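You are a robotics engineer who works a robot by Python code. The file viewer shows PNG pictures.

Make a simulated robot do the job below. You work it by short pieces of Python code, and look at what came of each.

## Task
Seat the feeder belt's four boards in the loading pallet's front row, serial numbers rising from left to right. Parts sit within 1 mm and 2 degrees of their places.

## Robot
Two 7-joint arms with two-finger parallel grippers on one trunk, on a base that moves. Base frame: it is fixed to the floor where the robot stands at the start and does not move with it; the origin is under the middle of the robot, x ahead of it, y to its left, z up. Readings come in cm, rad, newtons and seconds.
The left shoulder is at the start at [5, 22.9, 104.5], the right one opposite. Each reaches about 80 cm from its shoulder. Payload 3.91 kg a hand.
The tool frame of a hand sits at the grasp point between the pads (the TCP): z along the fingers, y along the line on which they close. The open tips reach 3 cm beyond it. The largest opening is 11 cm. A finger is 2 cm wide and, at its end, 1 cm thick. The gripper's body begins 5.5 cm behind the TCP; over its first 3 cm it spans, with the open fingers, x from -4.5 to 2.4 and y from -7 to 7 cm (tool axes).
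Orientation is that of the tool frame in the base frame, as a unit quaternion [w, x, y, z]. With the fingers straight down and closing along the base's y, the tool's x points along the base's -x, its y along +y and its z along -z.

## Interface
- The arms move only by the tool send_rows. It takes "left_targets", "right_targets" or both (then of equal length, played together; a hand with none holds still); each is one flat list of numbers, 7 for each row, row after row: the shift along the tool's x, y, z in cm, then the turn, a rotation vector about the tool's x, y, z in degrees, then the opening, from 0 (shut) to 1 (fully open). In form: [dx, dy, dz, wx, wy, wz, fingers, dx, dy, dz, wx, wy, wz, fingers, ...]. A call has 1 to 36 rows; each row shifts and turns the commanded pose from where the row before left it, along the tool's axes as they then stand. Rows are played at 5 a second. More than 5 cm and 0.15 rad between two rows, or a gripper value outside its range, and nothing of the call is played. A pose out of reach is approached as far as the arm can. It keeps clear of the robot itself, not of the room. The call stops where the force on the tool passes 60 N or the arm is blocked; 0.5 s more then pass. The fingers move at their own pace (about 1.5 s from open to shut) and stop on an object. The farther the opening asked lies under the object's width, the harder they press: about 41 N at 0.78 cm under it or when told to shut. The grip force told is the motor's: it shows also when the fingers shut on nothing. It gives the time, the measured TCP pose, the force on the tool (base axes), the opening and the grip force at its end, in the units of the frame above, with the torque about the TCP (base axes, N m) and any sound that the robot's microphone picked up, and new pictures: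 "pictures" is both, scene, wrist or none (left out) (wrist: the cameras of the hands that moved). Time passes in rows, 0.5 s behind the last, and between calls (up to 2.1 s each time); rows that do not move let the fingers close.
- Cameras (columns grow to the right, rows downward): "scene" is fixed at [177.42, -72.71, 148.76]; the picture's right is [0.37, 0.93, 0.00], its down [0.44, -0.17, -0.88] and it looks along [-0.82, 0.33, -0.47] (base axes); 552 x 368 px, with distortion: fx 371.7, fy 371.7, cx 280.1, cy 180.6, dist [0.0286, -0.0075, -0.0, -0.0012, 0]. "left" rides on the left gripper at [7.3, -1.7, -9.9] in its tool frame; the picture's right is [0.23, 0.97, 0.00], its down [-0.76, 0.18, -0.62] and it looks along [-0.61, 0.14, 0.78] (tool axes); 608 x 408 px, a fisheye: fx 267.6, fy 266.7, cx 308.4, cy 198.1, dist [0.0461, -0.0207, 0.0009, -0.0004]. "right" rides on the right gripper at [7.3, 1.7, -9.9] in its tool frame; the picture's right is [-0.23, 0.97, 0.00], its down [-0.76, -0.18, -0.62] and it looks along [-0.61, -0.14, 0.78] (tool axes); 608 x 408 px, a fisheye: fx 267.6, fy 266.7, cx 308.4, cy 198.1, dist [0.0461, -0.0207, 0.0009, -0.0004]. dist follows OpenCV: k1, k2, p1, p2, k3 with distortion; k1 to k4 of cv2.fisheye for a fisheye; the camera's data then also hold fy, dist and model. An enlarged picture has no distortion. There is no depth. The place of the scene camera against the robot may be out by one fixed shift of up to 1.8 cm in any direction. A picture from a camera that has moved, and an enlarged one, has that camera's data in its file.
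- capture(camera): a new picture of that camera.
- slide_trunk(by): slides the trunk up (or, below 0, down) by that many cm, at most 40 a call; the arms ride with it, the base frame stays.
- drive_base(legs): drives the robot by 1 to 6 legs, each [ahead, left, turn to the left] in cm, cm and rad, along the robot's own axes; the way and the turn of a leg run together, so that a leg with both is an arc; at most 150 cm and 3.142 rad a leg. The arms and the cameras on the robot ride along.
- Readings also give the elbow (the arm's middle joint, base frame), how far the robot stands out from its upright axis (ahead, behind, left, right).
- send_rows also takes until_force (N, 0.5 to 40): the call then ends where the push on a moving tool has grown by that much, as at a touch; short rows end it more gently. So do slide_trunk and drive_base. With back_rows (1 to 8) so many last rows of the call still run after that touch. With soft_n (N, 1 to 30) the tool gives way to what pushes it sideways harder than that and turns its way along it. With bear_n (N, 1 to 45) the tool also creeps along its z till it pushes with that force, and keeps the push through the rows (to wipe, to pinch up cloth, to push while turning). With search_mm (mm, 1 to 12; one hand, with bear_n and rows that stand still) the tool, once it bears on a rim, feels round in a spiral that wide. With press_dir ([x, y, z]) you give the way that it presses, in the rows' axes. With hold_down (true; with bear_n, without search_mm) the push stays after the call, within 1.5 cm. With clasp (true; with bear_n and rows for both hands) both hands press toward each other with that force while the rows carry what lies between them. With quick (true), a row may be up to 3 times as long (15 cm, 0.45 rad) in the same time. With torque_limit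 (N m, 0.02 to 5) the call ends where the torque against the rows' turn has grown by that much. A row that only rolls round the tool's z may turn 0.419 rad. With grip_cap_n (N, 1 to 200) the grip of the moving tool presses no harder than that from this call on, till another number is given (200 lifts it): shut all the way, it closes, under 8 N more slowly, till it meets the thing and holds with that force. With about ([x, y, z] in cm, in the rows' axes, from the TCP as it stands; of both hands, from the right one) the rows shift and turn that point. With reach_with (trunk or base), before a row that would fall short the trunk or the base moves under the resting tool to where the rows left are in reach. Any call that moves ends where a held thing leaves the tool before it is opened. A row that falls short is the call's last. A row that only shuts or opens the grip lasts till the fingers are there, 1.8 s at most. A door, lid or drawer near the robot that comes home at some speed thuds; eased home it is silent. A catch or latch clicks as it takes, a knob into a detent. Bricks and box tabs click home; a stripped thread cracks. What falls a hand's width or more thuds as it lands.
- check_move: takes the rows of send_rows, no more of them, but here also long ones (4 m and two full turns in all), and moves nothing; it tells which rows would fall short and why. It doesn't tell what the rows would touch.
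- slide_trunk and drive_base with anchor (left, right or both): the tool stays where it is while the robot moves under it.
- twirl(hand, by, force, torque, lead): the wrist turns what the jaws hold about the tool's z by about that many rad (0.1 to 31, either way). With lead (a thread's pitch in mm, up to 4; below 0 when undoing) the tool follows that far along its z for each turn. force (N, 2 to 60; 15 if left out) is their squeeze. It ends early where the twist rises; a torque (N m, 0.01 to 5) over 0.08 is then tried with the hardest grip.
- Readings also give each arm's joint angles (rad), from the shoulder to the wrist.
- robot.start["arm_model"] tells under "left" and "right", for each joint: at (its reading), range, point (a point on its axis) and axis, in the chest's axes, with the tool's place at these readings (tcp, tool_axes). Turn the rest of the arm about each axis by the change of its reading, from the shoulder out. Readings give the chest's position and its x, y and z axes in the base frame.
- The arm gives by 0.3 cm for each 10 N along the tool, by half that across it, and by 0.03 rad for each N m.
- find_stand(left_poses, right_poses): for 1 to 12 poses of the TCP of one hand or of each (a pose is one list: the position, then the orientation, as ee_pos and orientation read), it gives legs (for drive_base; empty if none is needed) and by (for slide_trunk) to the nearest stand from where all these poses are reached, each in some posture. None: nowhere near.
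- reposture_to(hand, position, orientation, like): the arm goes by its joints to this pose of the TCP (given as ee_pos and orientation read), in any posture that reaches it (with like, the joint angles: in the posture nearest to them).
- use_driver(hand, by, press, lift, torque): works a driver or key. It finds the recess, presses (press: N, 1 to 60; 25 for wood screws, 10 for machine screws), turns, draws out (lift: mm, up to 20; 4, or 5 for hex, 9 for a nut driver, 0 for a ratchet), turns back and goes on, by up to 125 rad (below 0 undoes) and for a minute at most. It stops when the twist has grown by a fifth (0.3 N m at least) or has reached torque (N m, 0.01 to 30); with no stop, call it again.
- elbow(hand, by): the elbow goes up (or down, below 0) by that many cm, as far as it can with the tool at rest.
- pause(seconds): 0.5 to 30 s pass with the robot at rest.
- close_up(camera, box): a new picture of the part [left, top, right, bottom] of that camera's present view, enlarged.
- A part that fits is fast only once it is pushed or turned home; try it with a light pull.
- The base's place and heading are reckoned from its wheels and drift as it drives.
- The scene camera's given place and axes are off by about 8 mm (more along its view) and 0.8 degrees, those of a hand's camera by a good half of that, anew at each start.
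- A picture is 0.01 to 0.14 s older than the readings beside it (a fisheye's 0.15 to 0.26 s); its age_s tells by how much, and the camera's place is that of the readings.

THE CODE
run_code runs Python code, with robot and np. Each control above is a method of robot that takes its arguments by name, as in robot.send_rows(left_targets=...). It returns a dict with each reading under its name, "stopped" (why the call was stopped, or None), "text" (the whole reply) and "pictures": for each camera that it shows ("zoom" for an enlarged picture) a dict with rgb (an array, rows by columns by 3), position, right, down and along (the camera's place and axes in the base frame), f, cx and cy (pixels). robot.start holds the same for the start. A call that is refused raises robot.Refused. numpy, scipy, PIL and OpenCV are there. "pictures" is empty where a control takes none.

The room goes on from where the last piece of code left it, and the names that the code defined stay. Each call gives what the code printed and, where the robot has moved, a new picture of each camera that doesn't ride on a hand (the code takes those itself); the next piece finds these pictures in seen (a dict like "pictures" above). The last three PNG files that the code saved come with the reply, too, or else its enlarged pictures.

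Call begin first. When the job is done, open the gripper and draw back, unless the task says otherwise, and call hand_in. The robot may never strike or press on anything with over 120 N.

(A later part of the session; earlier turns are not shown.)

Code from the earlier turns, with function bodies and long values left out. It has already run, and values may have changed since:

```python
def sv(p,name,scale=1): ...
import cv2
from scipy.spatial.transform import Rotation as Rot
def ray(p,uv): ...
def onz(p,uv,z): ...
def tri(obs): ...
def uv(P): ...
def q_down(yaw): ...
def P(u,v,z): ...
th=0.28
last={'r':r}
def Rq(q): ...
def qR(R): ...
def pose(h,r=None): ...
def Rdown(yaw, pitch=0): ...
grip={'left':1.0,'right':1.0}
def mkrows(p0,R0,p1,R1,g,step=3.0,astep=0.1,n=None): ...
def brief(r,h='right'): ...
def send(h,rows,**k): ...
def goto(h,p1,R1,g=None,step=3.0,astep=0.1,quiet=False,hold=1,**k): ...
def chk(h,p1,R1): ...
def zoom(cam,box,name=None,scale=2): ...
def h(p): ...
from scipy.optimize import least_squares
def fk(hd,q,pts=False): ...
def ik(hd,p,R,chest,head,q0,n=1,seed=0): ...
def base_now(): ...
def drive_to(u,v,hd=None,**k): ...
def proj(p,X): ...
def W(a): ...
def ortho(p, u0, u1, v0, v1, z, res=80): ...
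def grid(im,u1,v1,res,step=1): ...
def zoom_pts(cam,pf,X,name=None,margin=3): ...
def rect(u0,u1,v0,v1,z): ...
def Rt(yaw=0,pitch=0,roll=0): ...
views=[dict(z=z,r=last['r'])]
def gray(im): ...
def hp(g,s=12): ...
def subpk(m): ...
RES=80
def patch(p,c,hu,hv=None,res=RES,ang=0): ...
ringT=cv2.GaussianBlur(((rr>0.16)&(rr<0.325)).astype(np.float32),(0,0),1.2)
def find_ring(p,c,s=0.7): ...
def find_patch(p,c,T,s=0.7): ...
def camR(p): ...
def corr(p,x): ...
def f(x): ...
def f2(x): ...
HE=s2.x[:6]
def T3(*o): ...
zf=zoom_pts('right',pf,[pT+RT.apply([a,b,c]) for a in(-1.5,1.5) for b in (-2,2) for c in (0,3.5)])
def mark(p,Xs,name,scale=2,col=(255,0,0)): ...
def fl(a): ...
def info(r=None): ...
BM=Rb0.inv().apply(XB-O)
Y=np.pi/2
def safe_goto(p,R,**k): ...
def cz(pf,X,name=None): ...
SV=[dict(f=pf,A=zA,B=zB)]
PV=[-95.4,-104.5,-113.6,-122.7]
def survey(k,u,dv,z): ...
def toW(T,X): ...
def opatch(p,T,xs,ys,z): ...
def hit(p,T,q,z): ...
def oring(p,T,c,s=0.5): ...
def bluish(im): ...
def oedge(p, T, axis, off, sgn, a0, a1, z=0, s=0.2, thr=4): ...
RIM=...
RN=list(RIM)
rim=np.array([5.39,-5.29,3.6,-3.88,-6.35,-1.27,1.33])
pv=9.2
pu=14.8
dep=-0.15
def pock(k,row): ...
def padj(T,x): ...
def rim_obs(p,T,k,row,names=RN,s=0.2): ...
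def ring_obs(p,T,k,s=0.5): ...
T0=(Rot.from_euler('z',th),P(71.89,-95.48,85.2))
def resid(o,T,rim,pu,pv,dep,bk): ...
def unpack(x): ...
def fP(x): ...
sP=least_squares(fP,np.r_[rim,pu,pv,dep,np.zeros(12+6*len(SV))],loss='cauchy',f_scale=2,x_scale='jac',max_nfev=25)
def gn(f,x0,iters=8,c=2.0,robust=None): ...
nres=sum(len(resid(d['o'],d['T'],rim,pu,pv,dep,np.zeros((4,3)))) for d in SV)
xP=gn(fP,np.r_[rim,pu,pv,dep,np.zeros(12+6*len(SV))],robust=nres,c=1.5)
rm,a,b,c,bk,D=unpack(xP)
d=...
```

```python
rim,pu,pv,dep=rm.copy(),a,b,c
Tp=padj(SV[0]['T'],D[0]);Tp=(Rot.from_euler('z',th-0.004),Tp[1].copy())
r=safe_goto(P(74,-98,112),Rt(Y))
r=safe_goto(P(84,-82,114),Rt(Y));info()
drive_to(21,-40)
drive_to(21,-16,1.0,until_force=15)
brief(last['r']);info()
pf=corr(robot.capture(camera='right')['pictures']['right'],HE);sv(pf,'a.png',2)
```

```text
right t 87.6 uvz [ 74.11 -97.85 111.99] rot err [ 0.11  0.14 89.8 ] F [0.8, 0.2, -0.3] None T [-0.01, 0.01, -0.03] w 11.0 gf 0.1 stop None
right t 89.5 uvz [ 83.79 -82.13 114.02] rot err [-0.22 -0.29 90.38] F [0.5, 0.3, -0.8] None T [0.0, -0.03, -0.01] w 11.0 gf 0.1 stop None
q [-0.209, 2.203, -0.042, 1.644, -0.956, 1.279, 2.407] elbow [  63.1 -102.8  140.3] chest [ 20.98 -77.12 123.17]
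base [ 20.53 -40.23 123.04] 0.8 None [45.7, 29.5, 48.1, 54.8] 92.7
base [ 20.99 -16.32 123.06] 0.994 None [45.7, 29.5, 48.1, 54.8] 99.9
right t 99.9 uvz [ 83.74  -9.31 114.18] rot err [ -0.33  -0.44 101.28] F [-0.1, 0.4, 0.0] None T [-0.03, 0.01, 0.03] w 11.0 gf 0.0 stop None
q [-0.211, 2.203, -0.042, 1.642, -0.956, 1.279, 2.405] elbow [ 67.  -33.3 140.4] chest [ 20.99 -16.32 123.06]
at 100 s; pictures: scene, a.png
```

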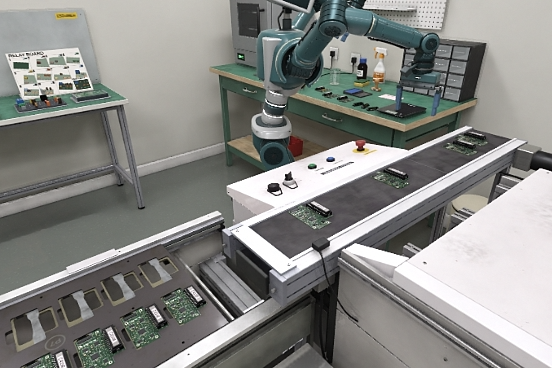

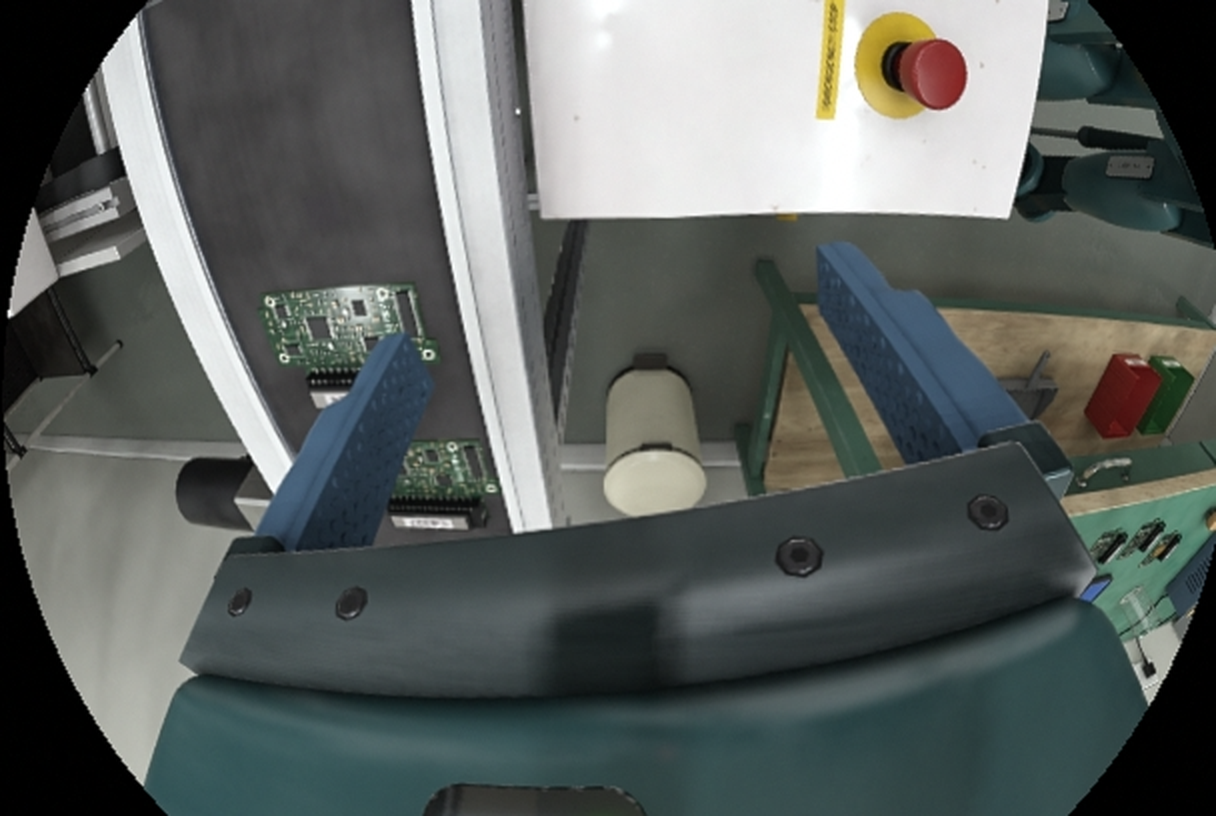

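```python
print(uv(onz(pf,[h((428,354)),h((381,294)),h((285,356)),h((271,301))],101.04)))
print(uv(onz(pf,[h((491,488)),h((452,447))],101.04)))
drive_to(21.5,-8,until_force=15)
r=safe_goto(P(95,3,113),Rt(Y),pictures='wrist',hold=3);info()
pf=corr(r['pictures']['right'],HE);sv(pf,'a.png',2)
zz=cz(pf,rect(90,104,-8,14,101))
grid(ortho(zz,88,106,-9,16,101.04,45),106,16,45).save('b.png')
```

```text
[[ 93.916  -1.799 101.04 ]
 [ 95.604  -5.525 101.04 ]
 [103.035  -2.147 101.04 ]
 [102.473  -5.745 101.04 ]]
[[ 92.392   8.668 101.04 ]
 [ 94.136   4.983 101.04 ]]
base [ 21.62  -8.01 123.1 ] 0.997 None [45.7, 29.5, 48.1, 54.9] 102.1
right t 103.6 uvz [ 95.03   3.17 113.09] rot err [-0.  -0.  89.8] F [-0.3, 1.0, 0.0] [0.25, 0.38, -0.02] T [0.01, -0.01, 0.01] w 11.0 gf 0.2 stop None
q [-0.77, 2.309, 0.209, 0.99, -0.747, 1.358, 2.269] elbow [ 71.1 -14.4 136.9] chest [ 21.62  -8.   123.1 ]
at 104 s; pictures: scene, a.png, b.png
```

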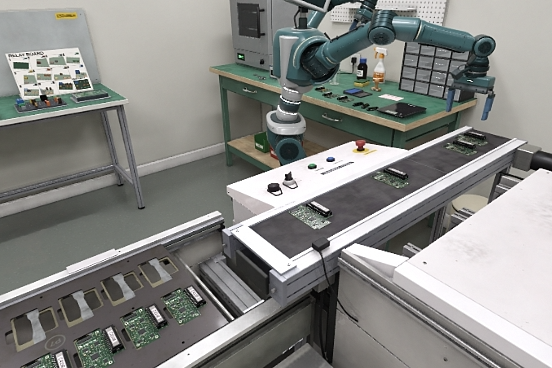

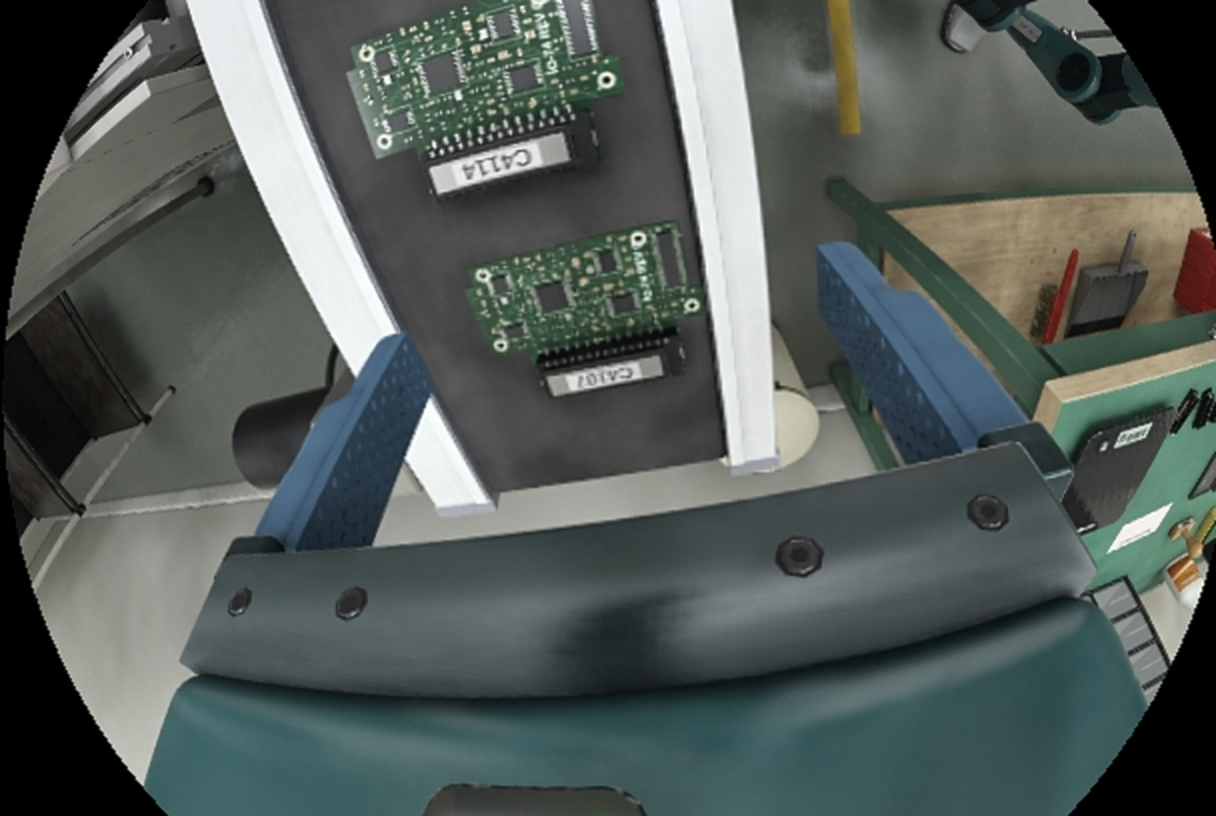

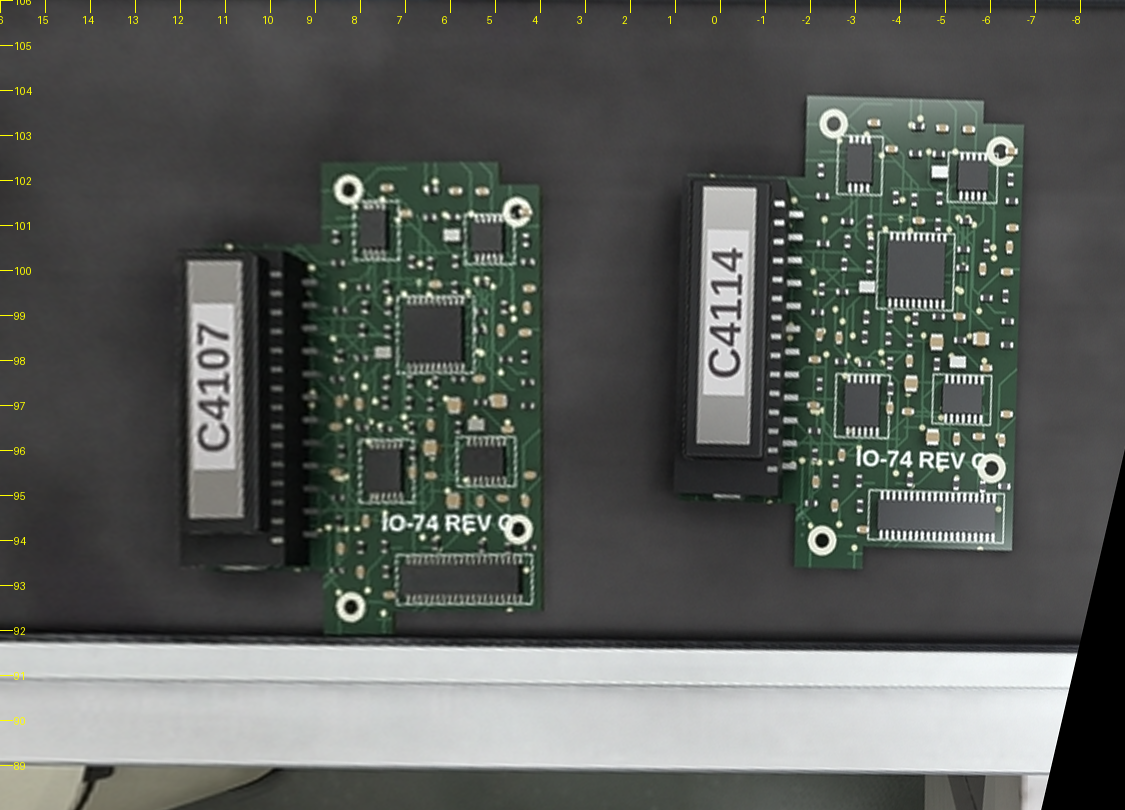

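```python
def fit_board(p,T,s=0.7,tilt_sd=0.02,verbose=True):
    for it,ss in enumerate((s,0.25)):
        o=[]
        for j in range(4):
            q,sc=oring(p,T,BM[j],ss)
            if sc>0.42: o.append((j,q,sc))
        if len(o)<3: raise RuntimeError('rings %s'%o)
        def f(x):
            T2=padj(T,x)
            return np.r_[np.concatenate([(hit(p,T2,q,0)[0]-BM[j])[:2] for j,q,sc in o])/0.004,x[3:5]/tilt_sd]
        x=gn(f,np.zeros(6),iters=5,c=5);e=f(x)[:-2]*0.004;T=padj(T,x)
    if verbose: print('board',uv(T[1]).round(3),tang(T[0]),'n',len(o),'res %.4f'%abs(e).max())
    return T
def tang(R): return np.degrees((Rot.from_euler('z',-th)*R).as_rotvec()).round(2)
def brect(T,m=0.4): return toW(T,[[x,y,0] for x in(-5.2-m,5.3+m) for y in (-6.25-m,1.2+m)])
RG=Rot.from_euler('z',Y)*Rot.from_quat([0,1,0,0])   # tool in board frame
GX=-0.3;GZ=3.35
def tcp_for(T,up=0): return toW(T,[GX,0,GZ+up]),T[0]*RG
def cam_tcp(pf):
    # TCP pose from the camera's data (more digits than the quaternion)
    Rc=np.stack([pf['right'],pf['down'],pf['along']],1)
    R=Rot.from_matrix(Rc@MOUNT[0].T);return pf['position']-R.apply(MOUNT[1]),R
# nominal mount from the calibration views
ms=[]
for v in views[1:]:
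    pT,RT=pose('right',v['r']);pp=v['r']['pictures']['right'];ms.append((RT.inv().as_matrix()@camR(pp),RT.inv().apply(pp['position']-pT)))
MOUNT=(Rot.from_matrix([m[0] for m in ms]).mean().as_matrix(),np.mean([m[1] for m in ms],0));print(MOUNT[1],np.std([m[1] for m in ms],0))
def look_board(T,name=None,s=0.7):
    pf=robot.capture(camera='right')['pictures']['right']
    zz=cz(corr(pf,HE),brect(T),name)
    T=fit_board(zz,T,s);pT,RT=cam_tcp(pf)
    rel=T[0].inv().apply(pT-T[1]);rr_=np.degrees((T[0].inv()*RT*RG.inv()).as_rotvec())
    print('  tcp in board frame',rel.round(3),'rot',rr_.round(2))
    return T,zz,rel,rr_
Tb=(Rot.from_euler('z',th-0.03),P(98.55,-0.4,101.04))
Tb=fit_board(zz,Tb)
r=safe_goto(*tcp_for(Tb,3.0),g=7.8/11,hold=3);info()
Tb,zz,rel,rr_=look_board(Tb,'a.png')
```

```text
[ 7.329  1.782 -9.939] [0.101 0.051 0.087]
board [ 98.621  -0.395 101.071] [ 0.08 -0.47 -1.63] n 4 res 0.0024
right t 105.0 uvz [ 98.25  -0.72 107.27] rot err [-0.31 -0.56 88.66] F [0.0, -0.2, -0.3] [0.45, 0.09, -0.3] T [0.0, 0.01, -0.02] w 7.81 gf 0.1 stop None
q [-0.913, 2.232, 0.211, 0.89, -0.733, 1.272, 2.166] elbow [ 73.  -15.7 133.5] chest [ 21.63  -8.01 123.1 ]
board [ 98.558  -0.468 101.013] [-0.11 -0.12 -1.74] n 4 res 0.0041
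  tcp in board frame [-0.    -0.252  6.229] rot [ 0.14 -0.43  0.39]
at 105 s; pictures: scene, a.png
```

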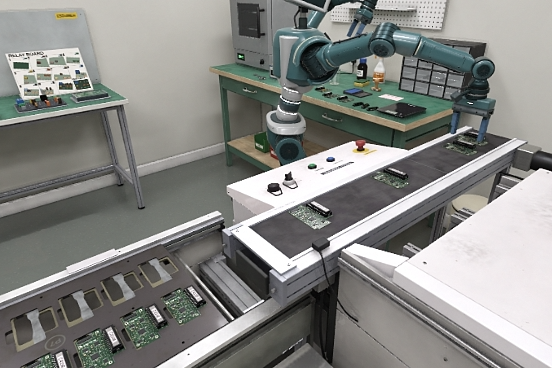

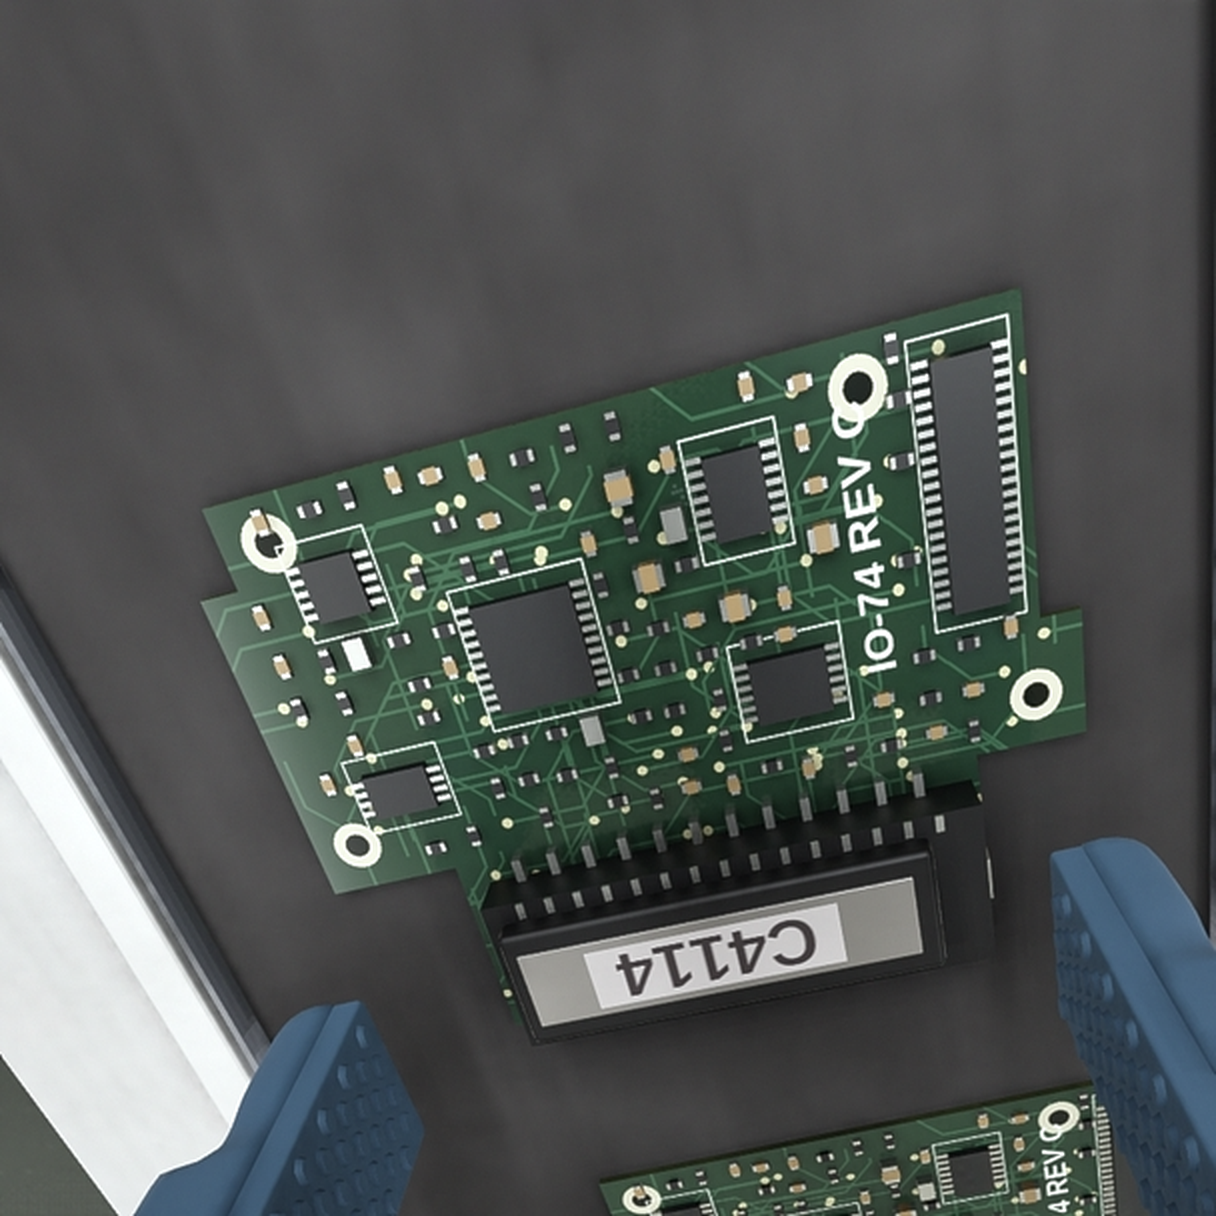

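```python
print(np.array([m[1] for m in ms]))
print([np.degrees(Rot.from_matrix(m[0]@MOUNT[0].T).as_rotvec()).round(2) for m in ms])
for i in range(3):
    r=robot.pause(seconds=1.0);last['r']=r;brief(r);info()
    pf=robot.capture(camera='right')['pictures']['right'];pT,RT=cam_tcp(pf);print('  cam tcp',uv(pT),tang(RT*RG.inv()))
    Tb,zz,rel,rr_=look_board(Tb)
r=send('right',[0,0,0,0,0,0,grip['right']]*2,pictures='wrist');brief(r);pT,RT=cam_tcp(r['pictures']['right']);print('  cam tcp',uv(pT),tang(RT*RG.inv()))
```

```text
[[  7.239   1.756  -9.985]
 [  7.264   1.858  -9.957]
 [  7.504   1.685  -9.889]
 [  7.416   1.779 -10.097]
 [  7.165   1.82   -9.927]
 [  7.308   1.794  -9.88 ]
 [  7.355   1.821  -9.783]
 [  7.378   1.742  -9.993]]
[array([-0.05,  0.02,  0.14]), array([ 0.02,  0.07, -0.03]), array([ 0.04, -0.07, -0.05]), array([-0.11, -0.14, -0.04]), array([-0.04,  0.09, -0.03]), array([0.04, 0.07, 0.01]), array([ 0.07,  0.12, -0.  ]), array([ 0.04, -0.15,  0.  ])]
right t 106.0 uvz [ 98.22  -0.69 107.31] rot err [-0.31 -0.56 88.66] F [1.0, 0.7, 0.4] [-0.05, -0.05, -0.32] T [0.01, -0.03, -0.01] w 7.81 gf 0.0 stop None
q [-0.911, 2.234, 0.209, 0.89, -0.733, 1.272, 2.166] elbow [ 73.  -15.7 133.5] chest [ 21.62  -8.01 123.1 ]
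  cam tcp [ 98.527  -0.684 107.283] [ 0.02 -0.58 -1.34]
board [ 98.545  -0.448 101.086] [-0.05 -0.13 -1.73] n 4 res 0.0042
  tcp in board frame [ 0.003 -0.243  6.197] rot [ 0.08 -0.44  0.39]
right t 107.0 uvz [ 98.22  -0.7  107.3 ] rot err [-0.31 -0.56 88.66] F [0.2, 0.2, 0.1] [0.09, -0.05, 0.22] T [0.0, -0.01, 0.0] w 7.81 gf 0.1 stop None
q [-0.911, 2.234, 0.211, 0.89, -0.733, 1.272, 2.166] elbow [ 73.  -15.7 133.5] chest [ 21.62  -8.01 123.1 ]
  cam tcp [ 98.524  -0.694 107.273] [ 0.02 -0.57 -1.35]
board [ 98.544  -0.454 101.08 ] [-0.06 -0.12 -1.73] n 4 res 0.0043
  tcp in board frame [ 0.001 -0.247  6.193] rot [ 0.08 -0.45  0.38]
right t 108.0 uvz [ 98.23  -0.7  107.3 ] rot err [-0.31 -0.56 88.66] F [0.5, 0.2, 0.2] [0.13, -0.11, -0.08] T [0.03, 0.01, 0.03] w 7.81 gf 0.1 stop None
q [-0.911, 2.234, 0.211, 0.89, -0.733, 1.272, 2.166] elbow [ 73.  -15.7 133.5] chest [ 21.62  -8.01 123.1 ]
  cam tcp [ 98.524  -0.694 107.273] [ 0.02 -0.57 -1.35]
board [ 98.542  -0.452 101.079] [-0.06 -0.13 -1.73] n 4 res 0.0042
  tcp in board frame [ 0.004 -0.248  6.194] rot [ 0.09 -0.44  0.38]
right t 108.4 uvz [ 98.23  -0.7  107.3 ] rot err [-0.31 -0.56 88.66] F [0.2, -0.9, 0.0] [-0.22, -0.31, 0.55] T [-0.01, 0.0, 0.0] w 7.81 gf 0.1 stop None
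  cam tcp [ 98.524  -0.694 107.273] [ 0.02 -0.57 -1.35]
at 108 s; pictures: scene, 174_zoom.png, 178_zoom.png, 182_zoom.png
```

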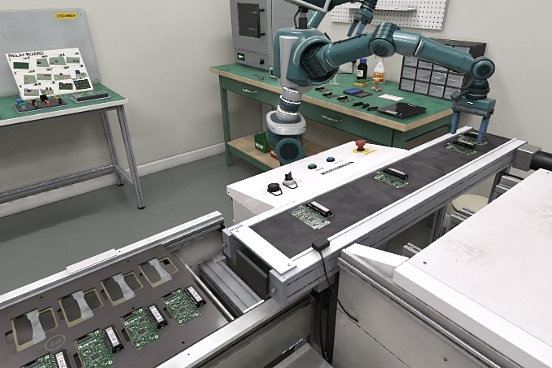

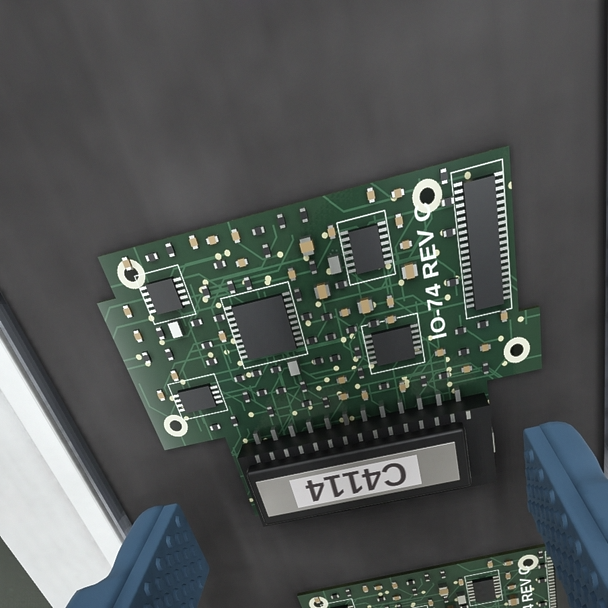

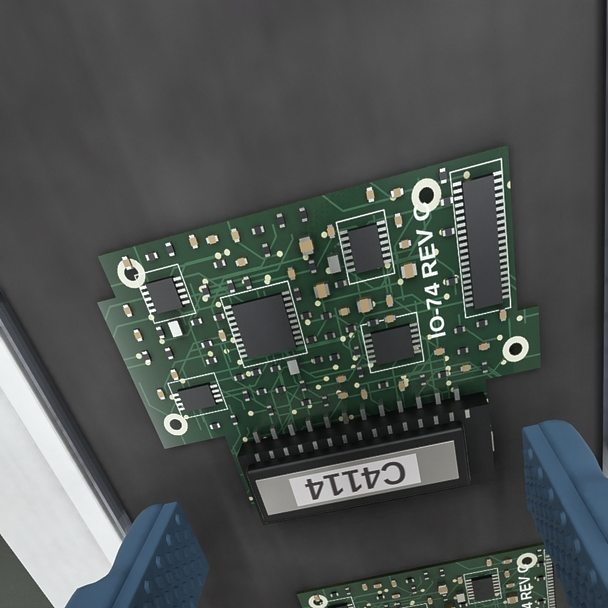

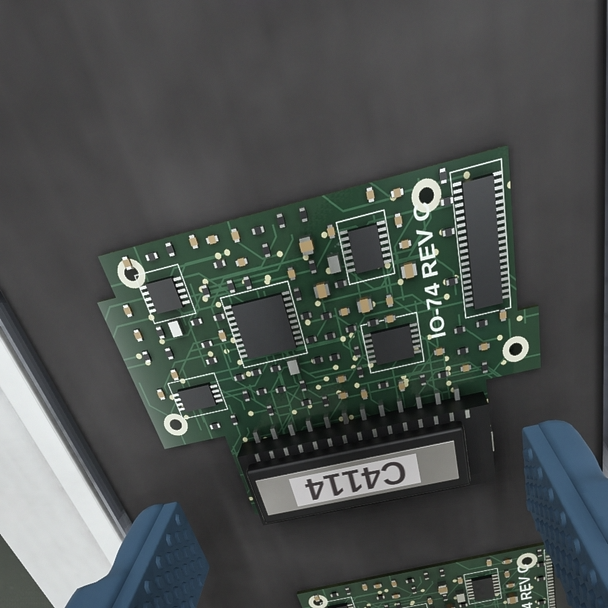

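```python
MOUNT=(MOUNT[0],np.array([7.32,1.73,-9.92]))
def tool_of(pc):
    # tool pose that belongs to a corrected picture (rigid)
    Rc=camR(pc)@Rot.from_rotvec(HE[3:]).as_matrix().T;pos=pc['position']-Rc@HE[:3]
    R=Rot.from_matrix(Rc@MOUNT[0].T);return R,pos-R.apply(MOUNT[1])
def on_tool(pc,q,ax,val):
    R,t=tool_of(pc);d=R.inv().apply(ray(pc,q))[0];c=R.inv().apply(pc['position']-t);return c+d*(val-c[ax])/d[ax]
zfc=corr(zf,HE)
print([on_tool(zfc,h(a),0,1.0) for a in [(548,278),(532,665),(505,1150)]])
print([on_tool(zz,a,2,3.0) for a in [(177,501),(524,425)]])
def nudge(dp,dw=(0,0,0),hold=3,step=1.0,g=None,**k):
    if g is not None: grip['right']=g
    dp=np.array(dp,float);dw=np.array(dw,float)
    n=max(1,int(np.ceil(np.linalg.norm(dp)/step)),int(np.ceil(np.linalg.norm(dw)/4)))
    rows=mkrows(np.zeros(3),Rot.identity(),dp,Rot.from_rotvec(np.radians(dw)),grip['right'],n=n)+[0,0,0,0,0,0,grip['right']]*hold
    return send('right',rows,**k)
def servo_pick(T,up,tol=0.05,n=4,**k):
    for i in range(n):
        T,zz,rel,rr_=look_board(T)
        R,t=tool_of(zz);pd,Rd=tcp_for(T,up)
        dp=R.inv().apply(pd-t);dw=np.degrees((R.inv()*Rd).as_rotvec())
        if abs(dp).max()<tol and abs(dw).max()<0.25: break
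        if i<n-1:
            r=nudge(dp,dw,**k)
            if r['stopped']: brief(r);break
    return T,zz
Tb,zz=servo_pick(Tb,1.6);sv(zz,'a.png',2)
```

```text
[array([ 1.   , -0.035,  3.208]), array([ 1.   , -0.023,  0.025]), array([ 1.   , -0.035, -2.64 ])]
[array([ 1.099, -4.063,  3.   ]), array([1.151, 4.1  , 3.   ])]
board [ 98.543  -0.452 101.079] [-0.06 -0.14 -1.73] n 4 res 0.0041
  tcp in board frame [-0.049 -0.257  6.212] rot [ 0.08 -0.43  0.38]
board [ 98.452  -0.57  101.093] [-0.13 -0.05 -1.81] n 4 res 0.0036
  tcp in board frame [-0.405  0.149  4.991] rot [-0.02  0.28 -0.1 ]
board [ 98.557  -0.546 101.146] [-0.03 -0.29 -1.68] n 4 res 0.0039
  tcp in board frame [-0.25   0.032  4.893] rot [ 0.01  0.32 -0.12]
board [ 98.523  -0.44  100.994] [-0.02 -0.12 -1.8 ] n 4 res 0.0035
  tcp in board frame [-0.283  0.034  4.994] rot [ 0.11 -0.41 -0.1 ]
at 111 s; pictures: scene, a.png
```

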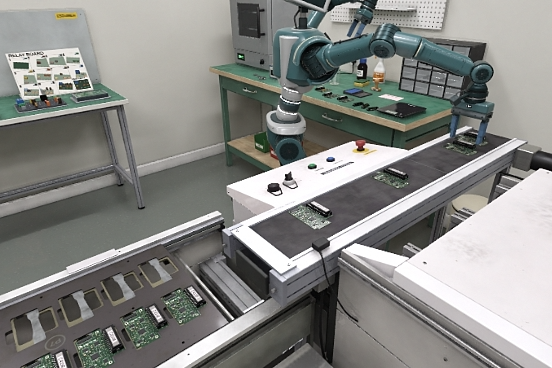

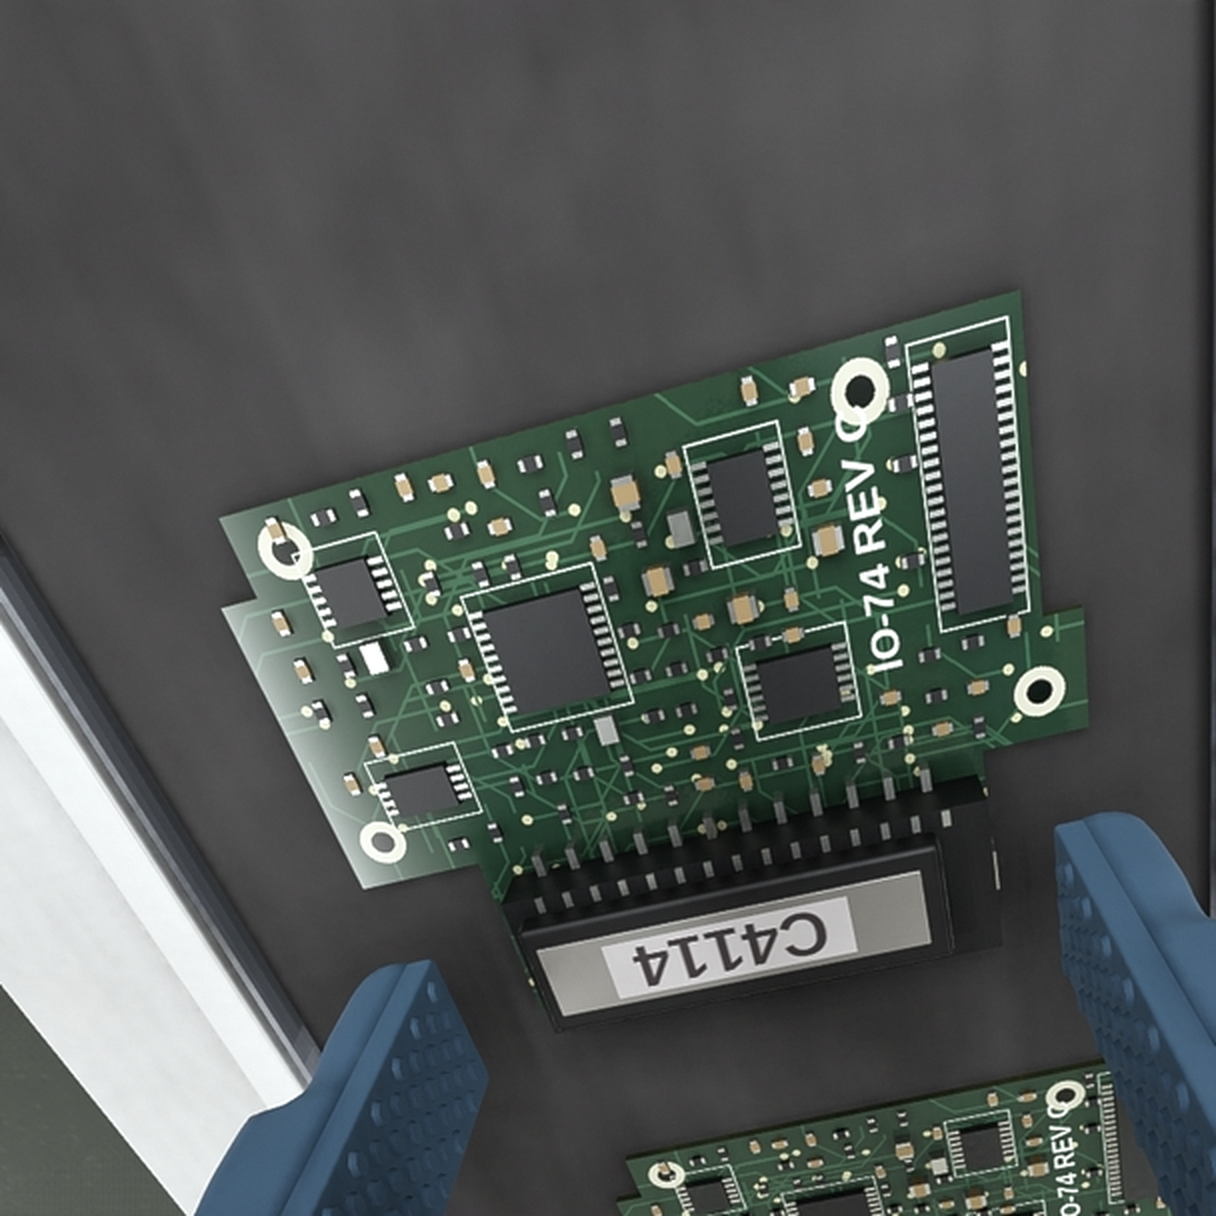

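```python
r=nudge([0,0,1.3],g=8.2/11,step=0.45,until_force=3);brief(r)
Tb,zz,rel,rr_=look_board(Tb)
r=nudge([0,0,1.1],step=0.06,until_force=2,hold=0);brief(r)
r=robot.pause(seconds=1.0);last['r']=r;brief(r)
Tb,zz,rel,rr_=look_board(Tb,'a.png')
```

```text
right t 112.7 uvz [ 98.17  -0.4  104.73] rot err [-0.32 -0.43 88.18] F [0.1, 0.1, 0.7] [-0.06, -0.03, -0.38] T [-0.02, 0.01, 0.02] w 8.22 gf 0.0 stop None
board [ 98.536  -0.491 101.057] [-0.07 -0.22 -1.75] n 4 res 0.0036
  tcp in board frame [-0.28   0.025  3.691] rot [ 0.06 -0.37 -0.1 ]
right t 116.7 uvz [ 98.05  -0.38 103.92] rot err [-0.32 -0.43 88.18] F [-0.4, -0.1, 0.0] None T [-0.01, 0.01, 0.04] w 8.22 gf 0.1 stop stopped in row 17 (right hand): the force on the tool changed by as much as was asked; the commanded pose now lies on the row's line, as far along as the tool got
right t 117.7 uvz [ 98.06  -0.39 103.92] rot err [-0.31 -0.56 88.18] F [0.0, 0.0, -0.3] [-0.03, -0.19, -0.03] T [-0.03, 0.02, -0.02] w 8.22 gf 0.0 stop None
board [ 98.498  -0.413 101.03 ] [ 0.07 -0.12 -1.65] n 4 res 0.0032
  tcp in board frame [-0.324  0.061  2.778] rot [ 0.02 -0.39 -0.11]
at 118 s; pictures: scene, a.png
```

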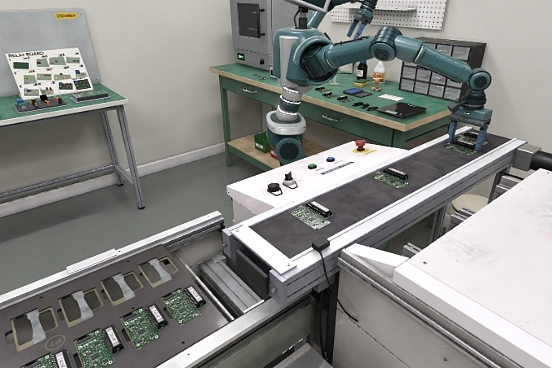

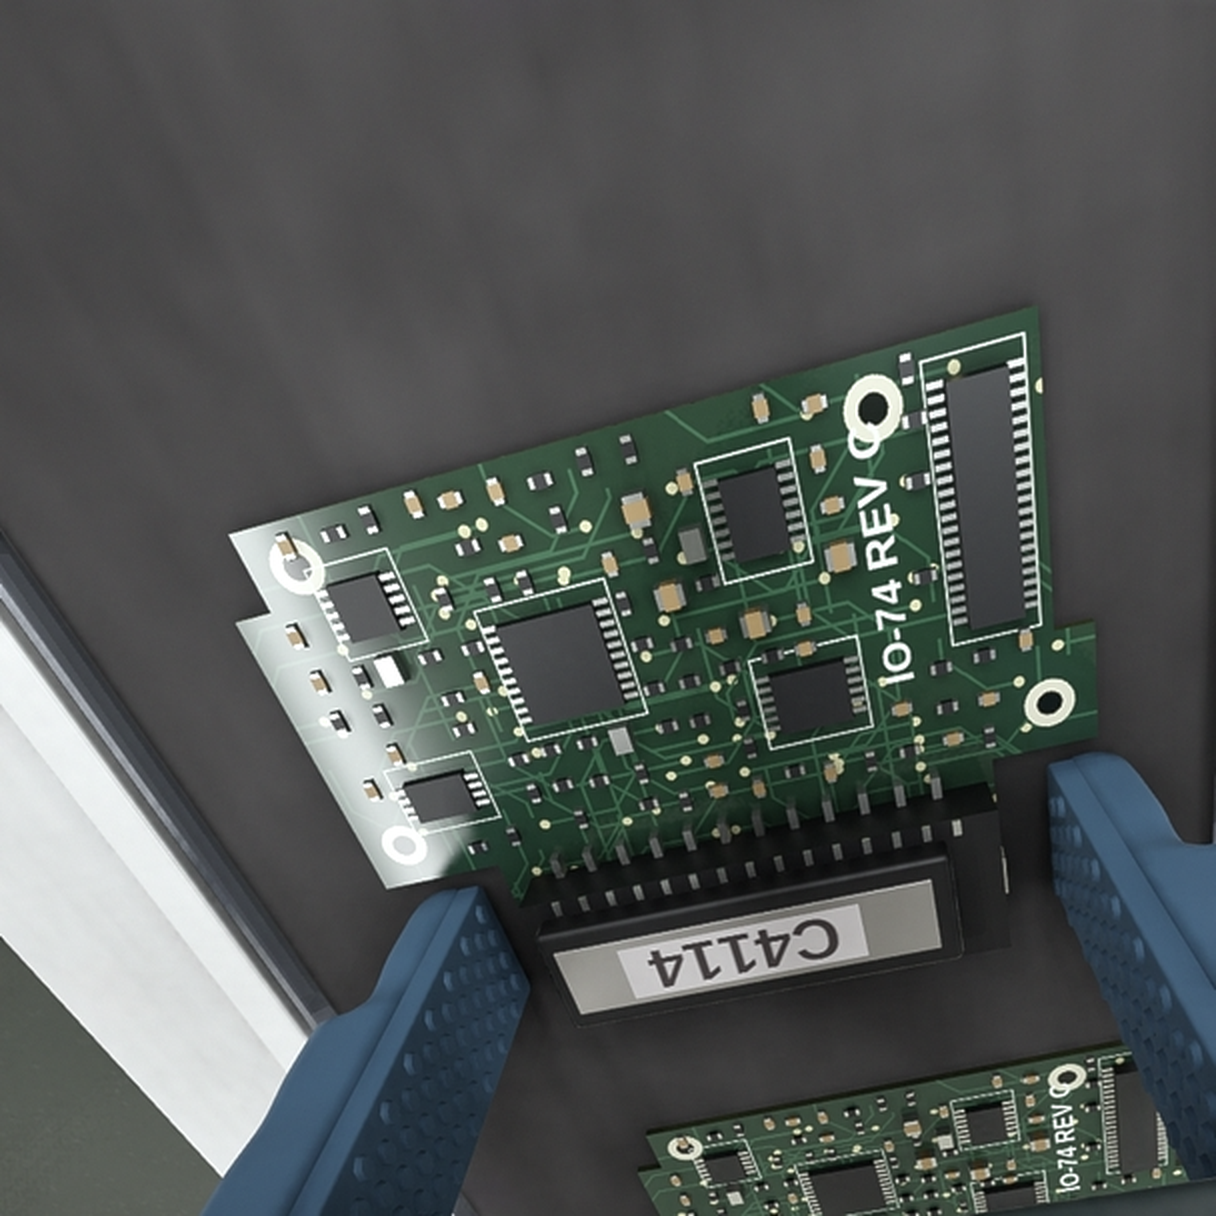

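```python
r=nudge([0,0,-0.57],[0,0,0],g=7.6/11);brief(r)
Tb,zz=servo_pick(Tb,0,n=2)
r=send('right',[0,0,0,0,0,0,0.0]*8,grip_cap_n=20);grip['right']=0.0;brief(r)
Tb,zz,rel,rr_=look_board(Tb,'a.png')
```

```text
right t 118.5 uvz [ 98.18  -0.47 104.31] rot err [-0.43 -0.57 88.18] F [0.2, -0.3, -0.9] [0.01, 0.2, 0.03] T [-0.02, 0.01, -0.02] w 7.62 gf 0.1 stop None
board [ 98.439  -0.499 101.023] [-0.04 -0.14 -1.73] n 4 res 0.0034
  tcp in board frame [-0.264  0.142  3.299] rot [ 0.   -0.35 -0.11]
board [ 98.55   -0.454 101.152] [ 0.03 -0.28 -1.78] n 4 res 0.0034
  tcp in board frame [-0.211 -0.031  3.376] rot [-0.31 -0.11  0.42]
right t 121.8 uvz [ 98.1   -0.51 104.44] rot err [-0.5  -0.07 88.59] F [-0.4, 0.0, -0.6] [-0.13, -0.11, -0.07] T [0.02, 0.02, 0.03] w 6.53 gf 19.9 stop None
board [ 98.578  -0.443 101.144] [ 0.06 -0.26 -1.81] n 4 res 0.0033
  tcp in board frame [-0.246 -0.031  3.393] rot [-0.34 -0.13  0.44]
at 122 s; pictures: scene, a.png
```

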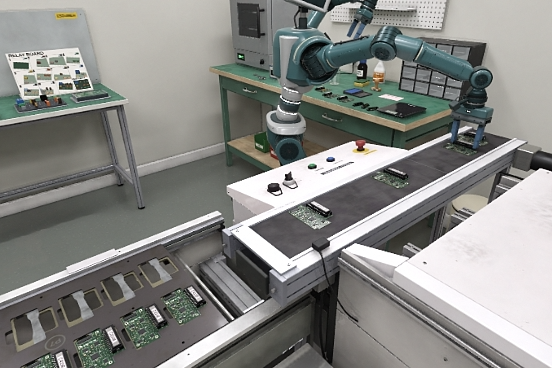

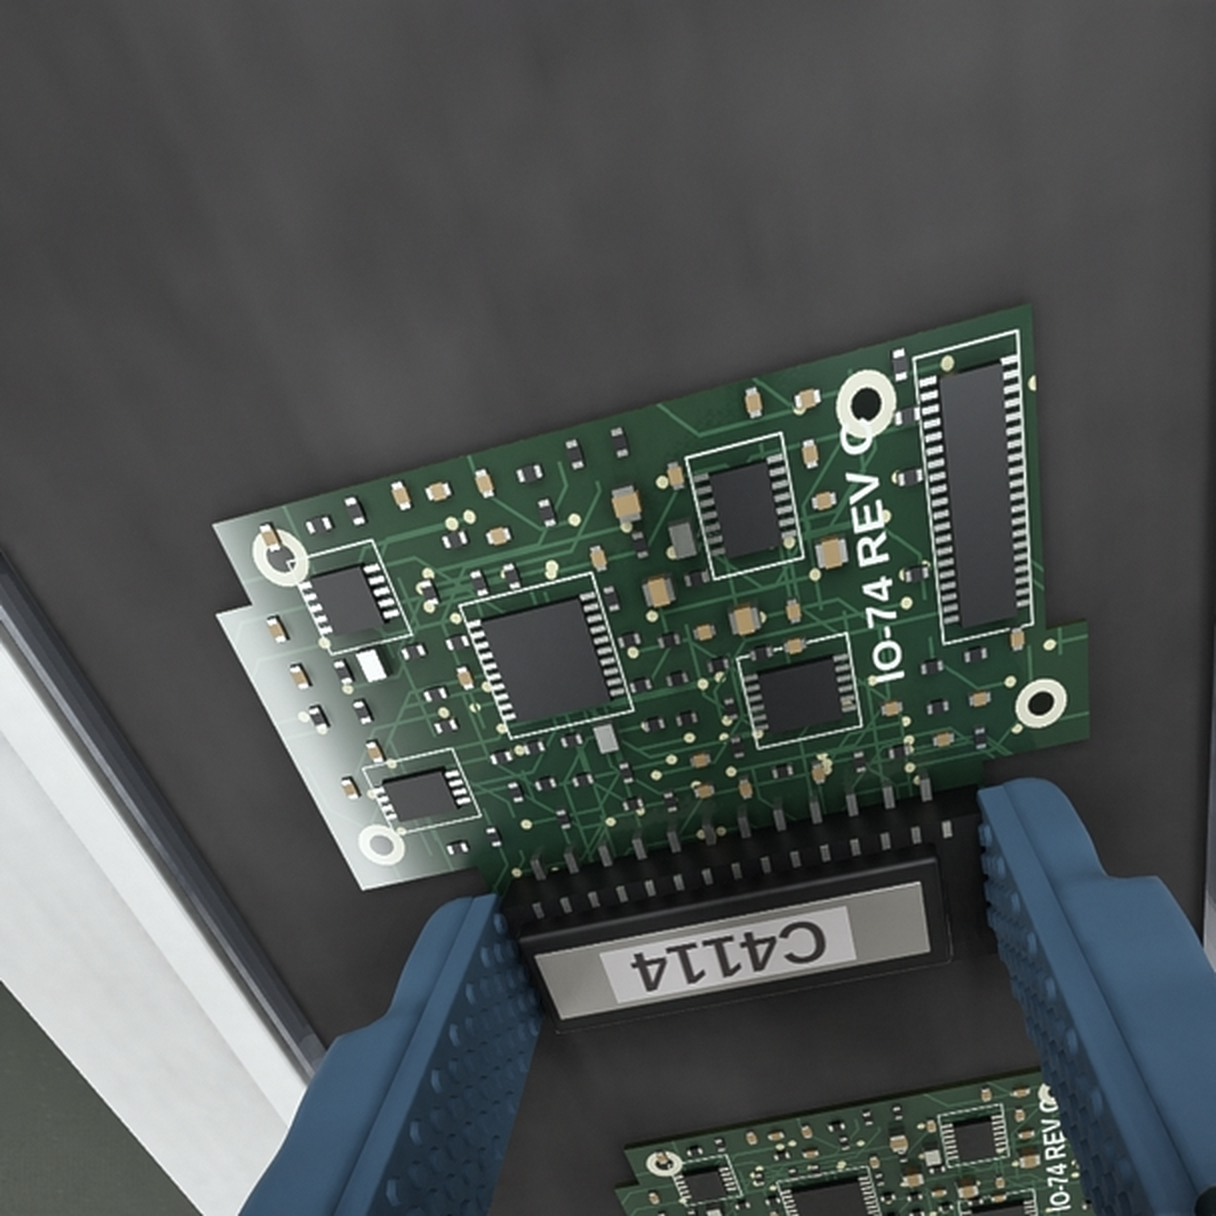

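```python
GX=-0.25
def rel_T(A,B): return (A[0].inv()*B[0],A[0].inv().apply(B[1]-A[1]))
def mul_T(A,B): return (A[0]*B[0],A[0].apply(B[1])+A[1])
def inv_T(A): return (A[0].inv(),-A[0].inv().apply(A[1]))
G=rel_T(tool_of(zz),Tb)
def look_held(name=None,s=0.4):
    global G
    pf=corr(robot.capture(camera='right')['pictures']['right'],HE)
    T=mul_T(tool_of(pf),G);zz=cz(pf,brect(T),name)
    T=fit_board(zz,T,s,verbose=False);G2=rel_T(tool_of(zz),T);d=rel_T(G,G2)
    print('held: shift',d[1].round(3),'turn',np.degrees(d[0].as_rotvec()).round(2),'| board',uv(T[1]).round(2),tang(T[0]))
    G=G2;return T,pf,zz
r=nudge([0,0,-2],step=0.5);brief(r)
T,pf,zz=look_held()
r=nudge([0,0,-7],step=1.5);brief(r)
T,pf,zz=look_held();sv(pf,'a.png',2)
```

```text
right t 123.3 uvz [ 98.07  -0.58 106.52] rot err [-0.63 -0.09 88.59] F [-0.1, 0.2, 0.0] [-0.41, 0.15, 0.1] T [0.01, -0.03, 0.0] w 6.53 gf 20.3 stop None
held: shift [-0.002  0.001 -0.002] turn [-0.04  0.    0.  ] | board [ 98.34  -0.46 103.06] [-0.02 -0.13 -1.76]
right t 125.0 uvz [ 97.94  -0.48 113.49] rot err [-0.38 -0.05 88.66] F [-0.1, -0.3, 0.3] [-0.14, 0.1, -0.11] T [0.0, 0.0, 0.01] w 6.53 gf 19.6 stop None
held: shift [ 0.001 -0.002 -0.004] turn [-0.02  0.02  0.01] | board [ 98.3   -0.58 110.25] [ 0.   -0.11 -1.76]
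at 125 s; pictures: scene, a.png
```

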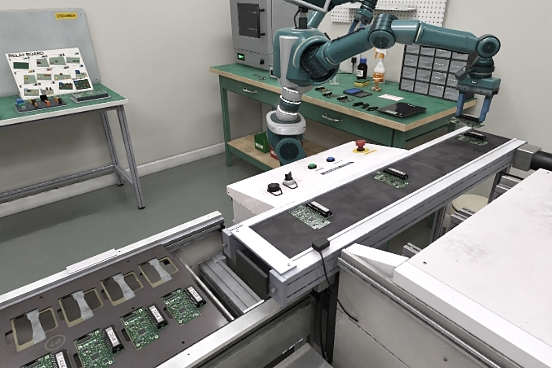

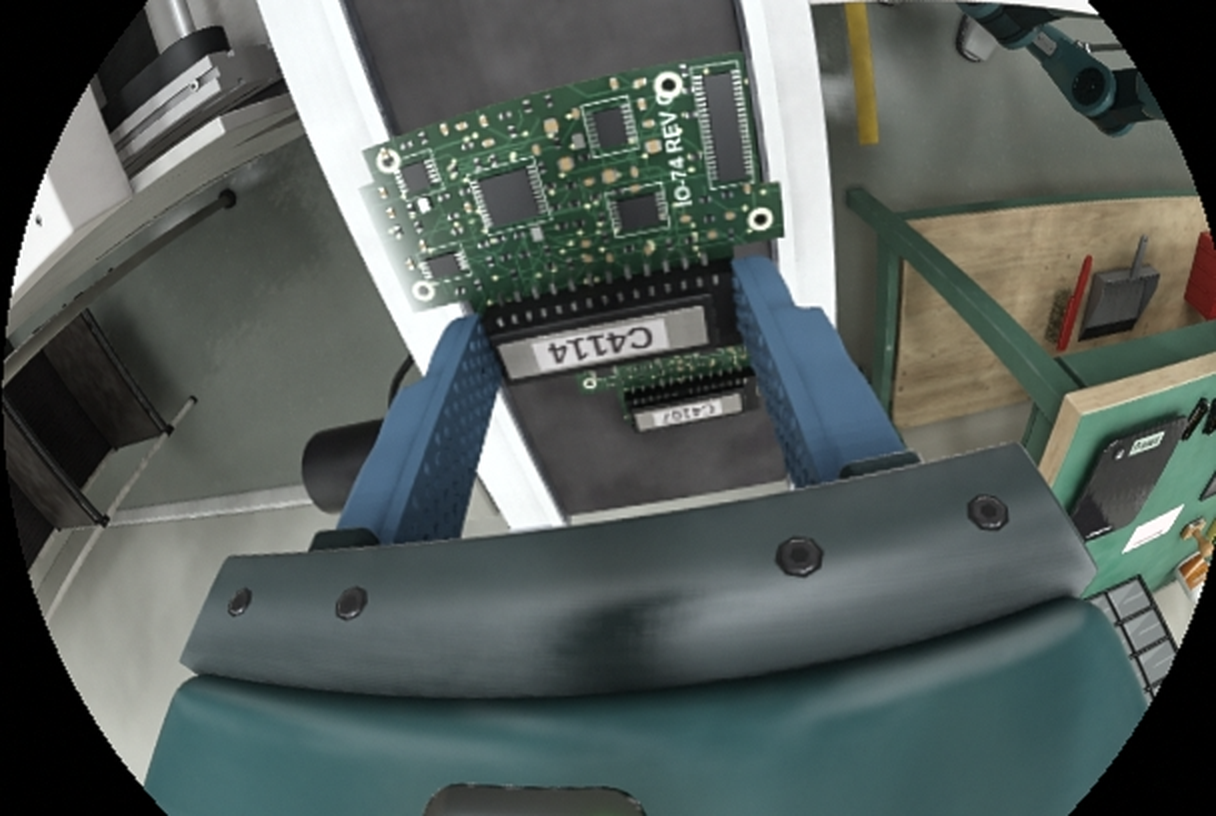

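```python
r=safe_goto(P(85,-4,114),Rt(Y+0.1),step=2);info()
drive_to(20.5,-30,0.8)
drive_to(21,-77)
brief(last['r']);info()
T,pf,zz=look_held()
r=safe_goto(P(75,-100,113),Rt(Y),step=2.5);info()
r=safe_goto(P(71.6,-104.6,96),Rt(Y),step=2.5,hold=3);info()
T,pf,zz=look_held();sv(pf,'a.png',2)
```

```text
right t 126.2 uvz [ 93.42  -1.86 113.5 ] rot err [-0.15 -0.79 90.95] F [-0.3, -0.2, 0.0] None T [0.05, -0.02, -0.01] w 4.5 gf 0.1 stop stopped in row 4 (right hand): the held thing left the tool; the commanded pose is now the measured one
q [-0.501, 2.21, 0.052, 1.213, -0.85, 1.325, 2.288] elbow [ 70.1 -20.7 138.1] chest [ 21.71  -7.79 122.99]
base [ 20.03 -29.91 123.03] 0.793 None [49.1, 29.5, 48.1, 62.9] 129.3
base [ 20.78 -76.05 122.88] 0.779 None [49.1, 29.5, 48.1, 62.9] 133.2
right t 133.2 uvz [ 92.19 -85.69 113.55] rot err [-0.3  -0.54 78.41] F [0.5, 0.7, 0.1] None T [-0.05, -0.01, 0.0] w 0.01 gf 19.8 stop None
q [-0.51, 2.213, 0.054, 1.206, -0.846, 1.326, 2.286] elbow [ 65.6 -98.7 138.1] chest [ 20.78 -76.05 122.88]
Traceback (most recent call last):
  File "code47", line 6, in <module>
    T,pf,zz=look_held()
            ~~~~~~~~~^^
  File "code46", line 11, in look_held
    T=fit_board(zz,T,s,verbose=False);G2=rel_T(tool_of(zz),T);d=rel_T(G,G2)
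  File "code41", line 8, in fit_board
    if len(o)<3: raise RuntimeError('rings %s'%o)
                 ^^^^^^^^^^^^^^^^^^^^^^^^^^^^^^^^
RuntimeError: rings []
at 133 s; pictures: scene, 227_zoom.png
```

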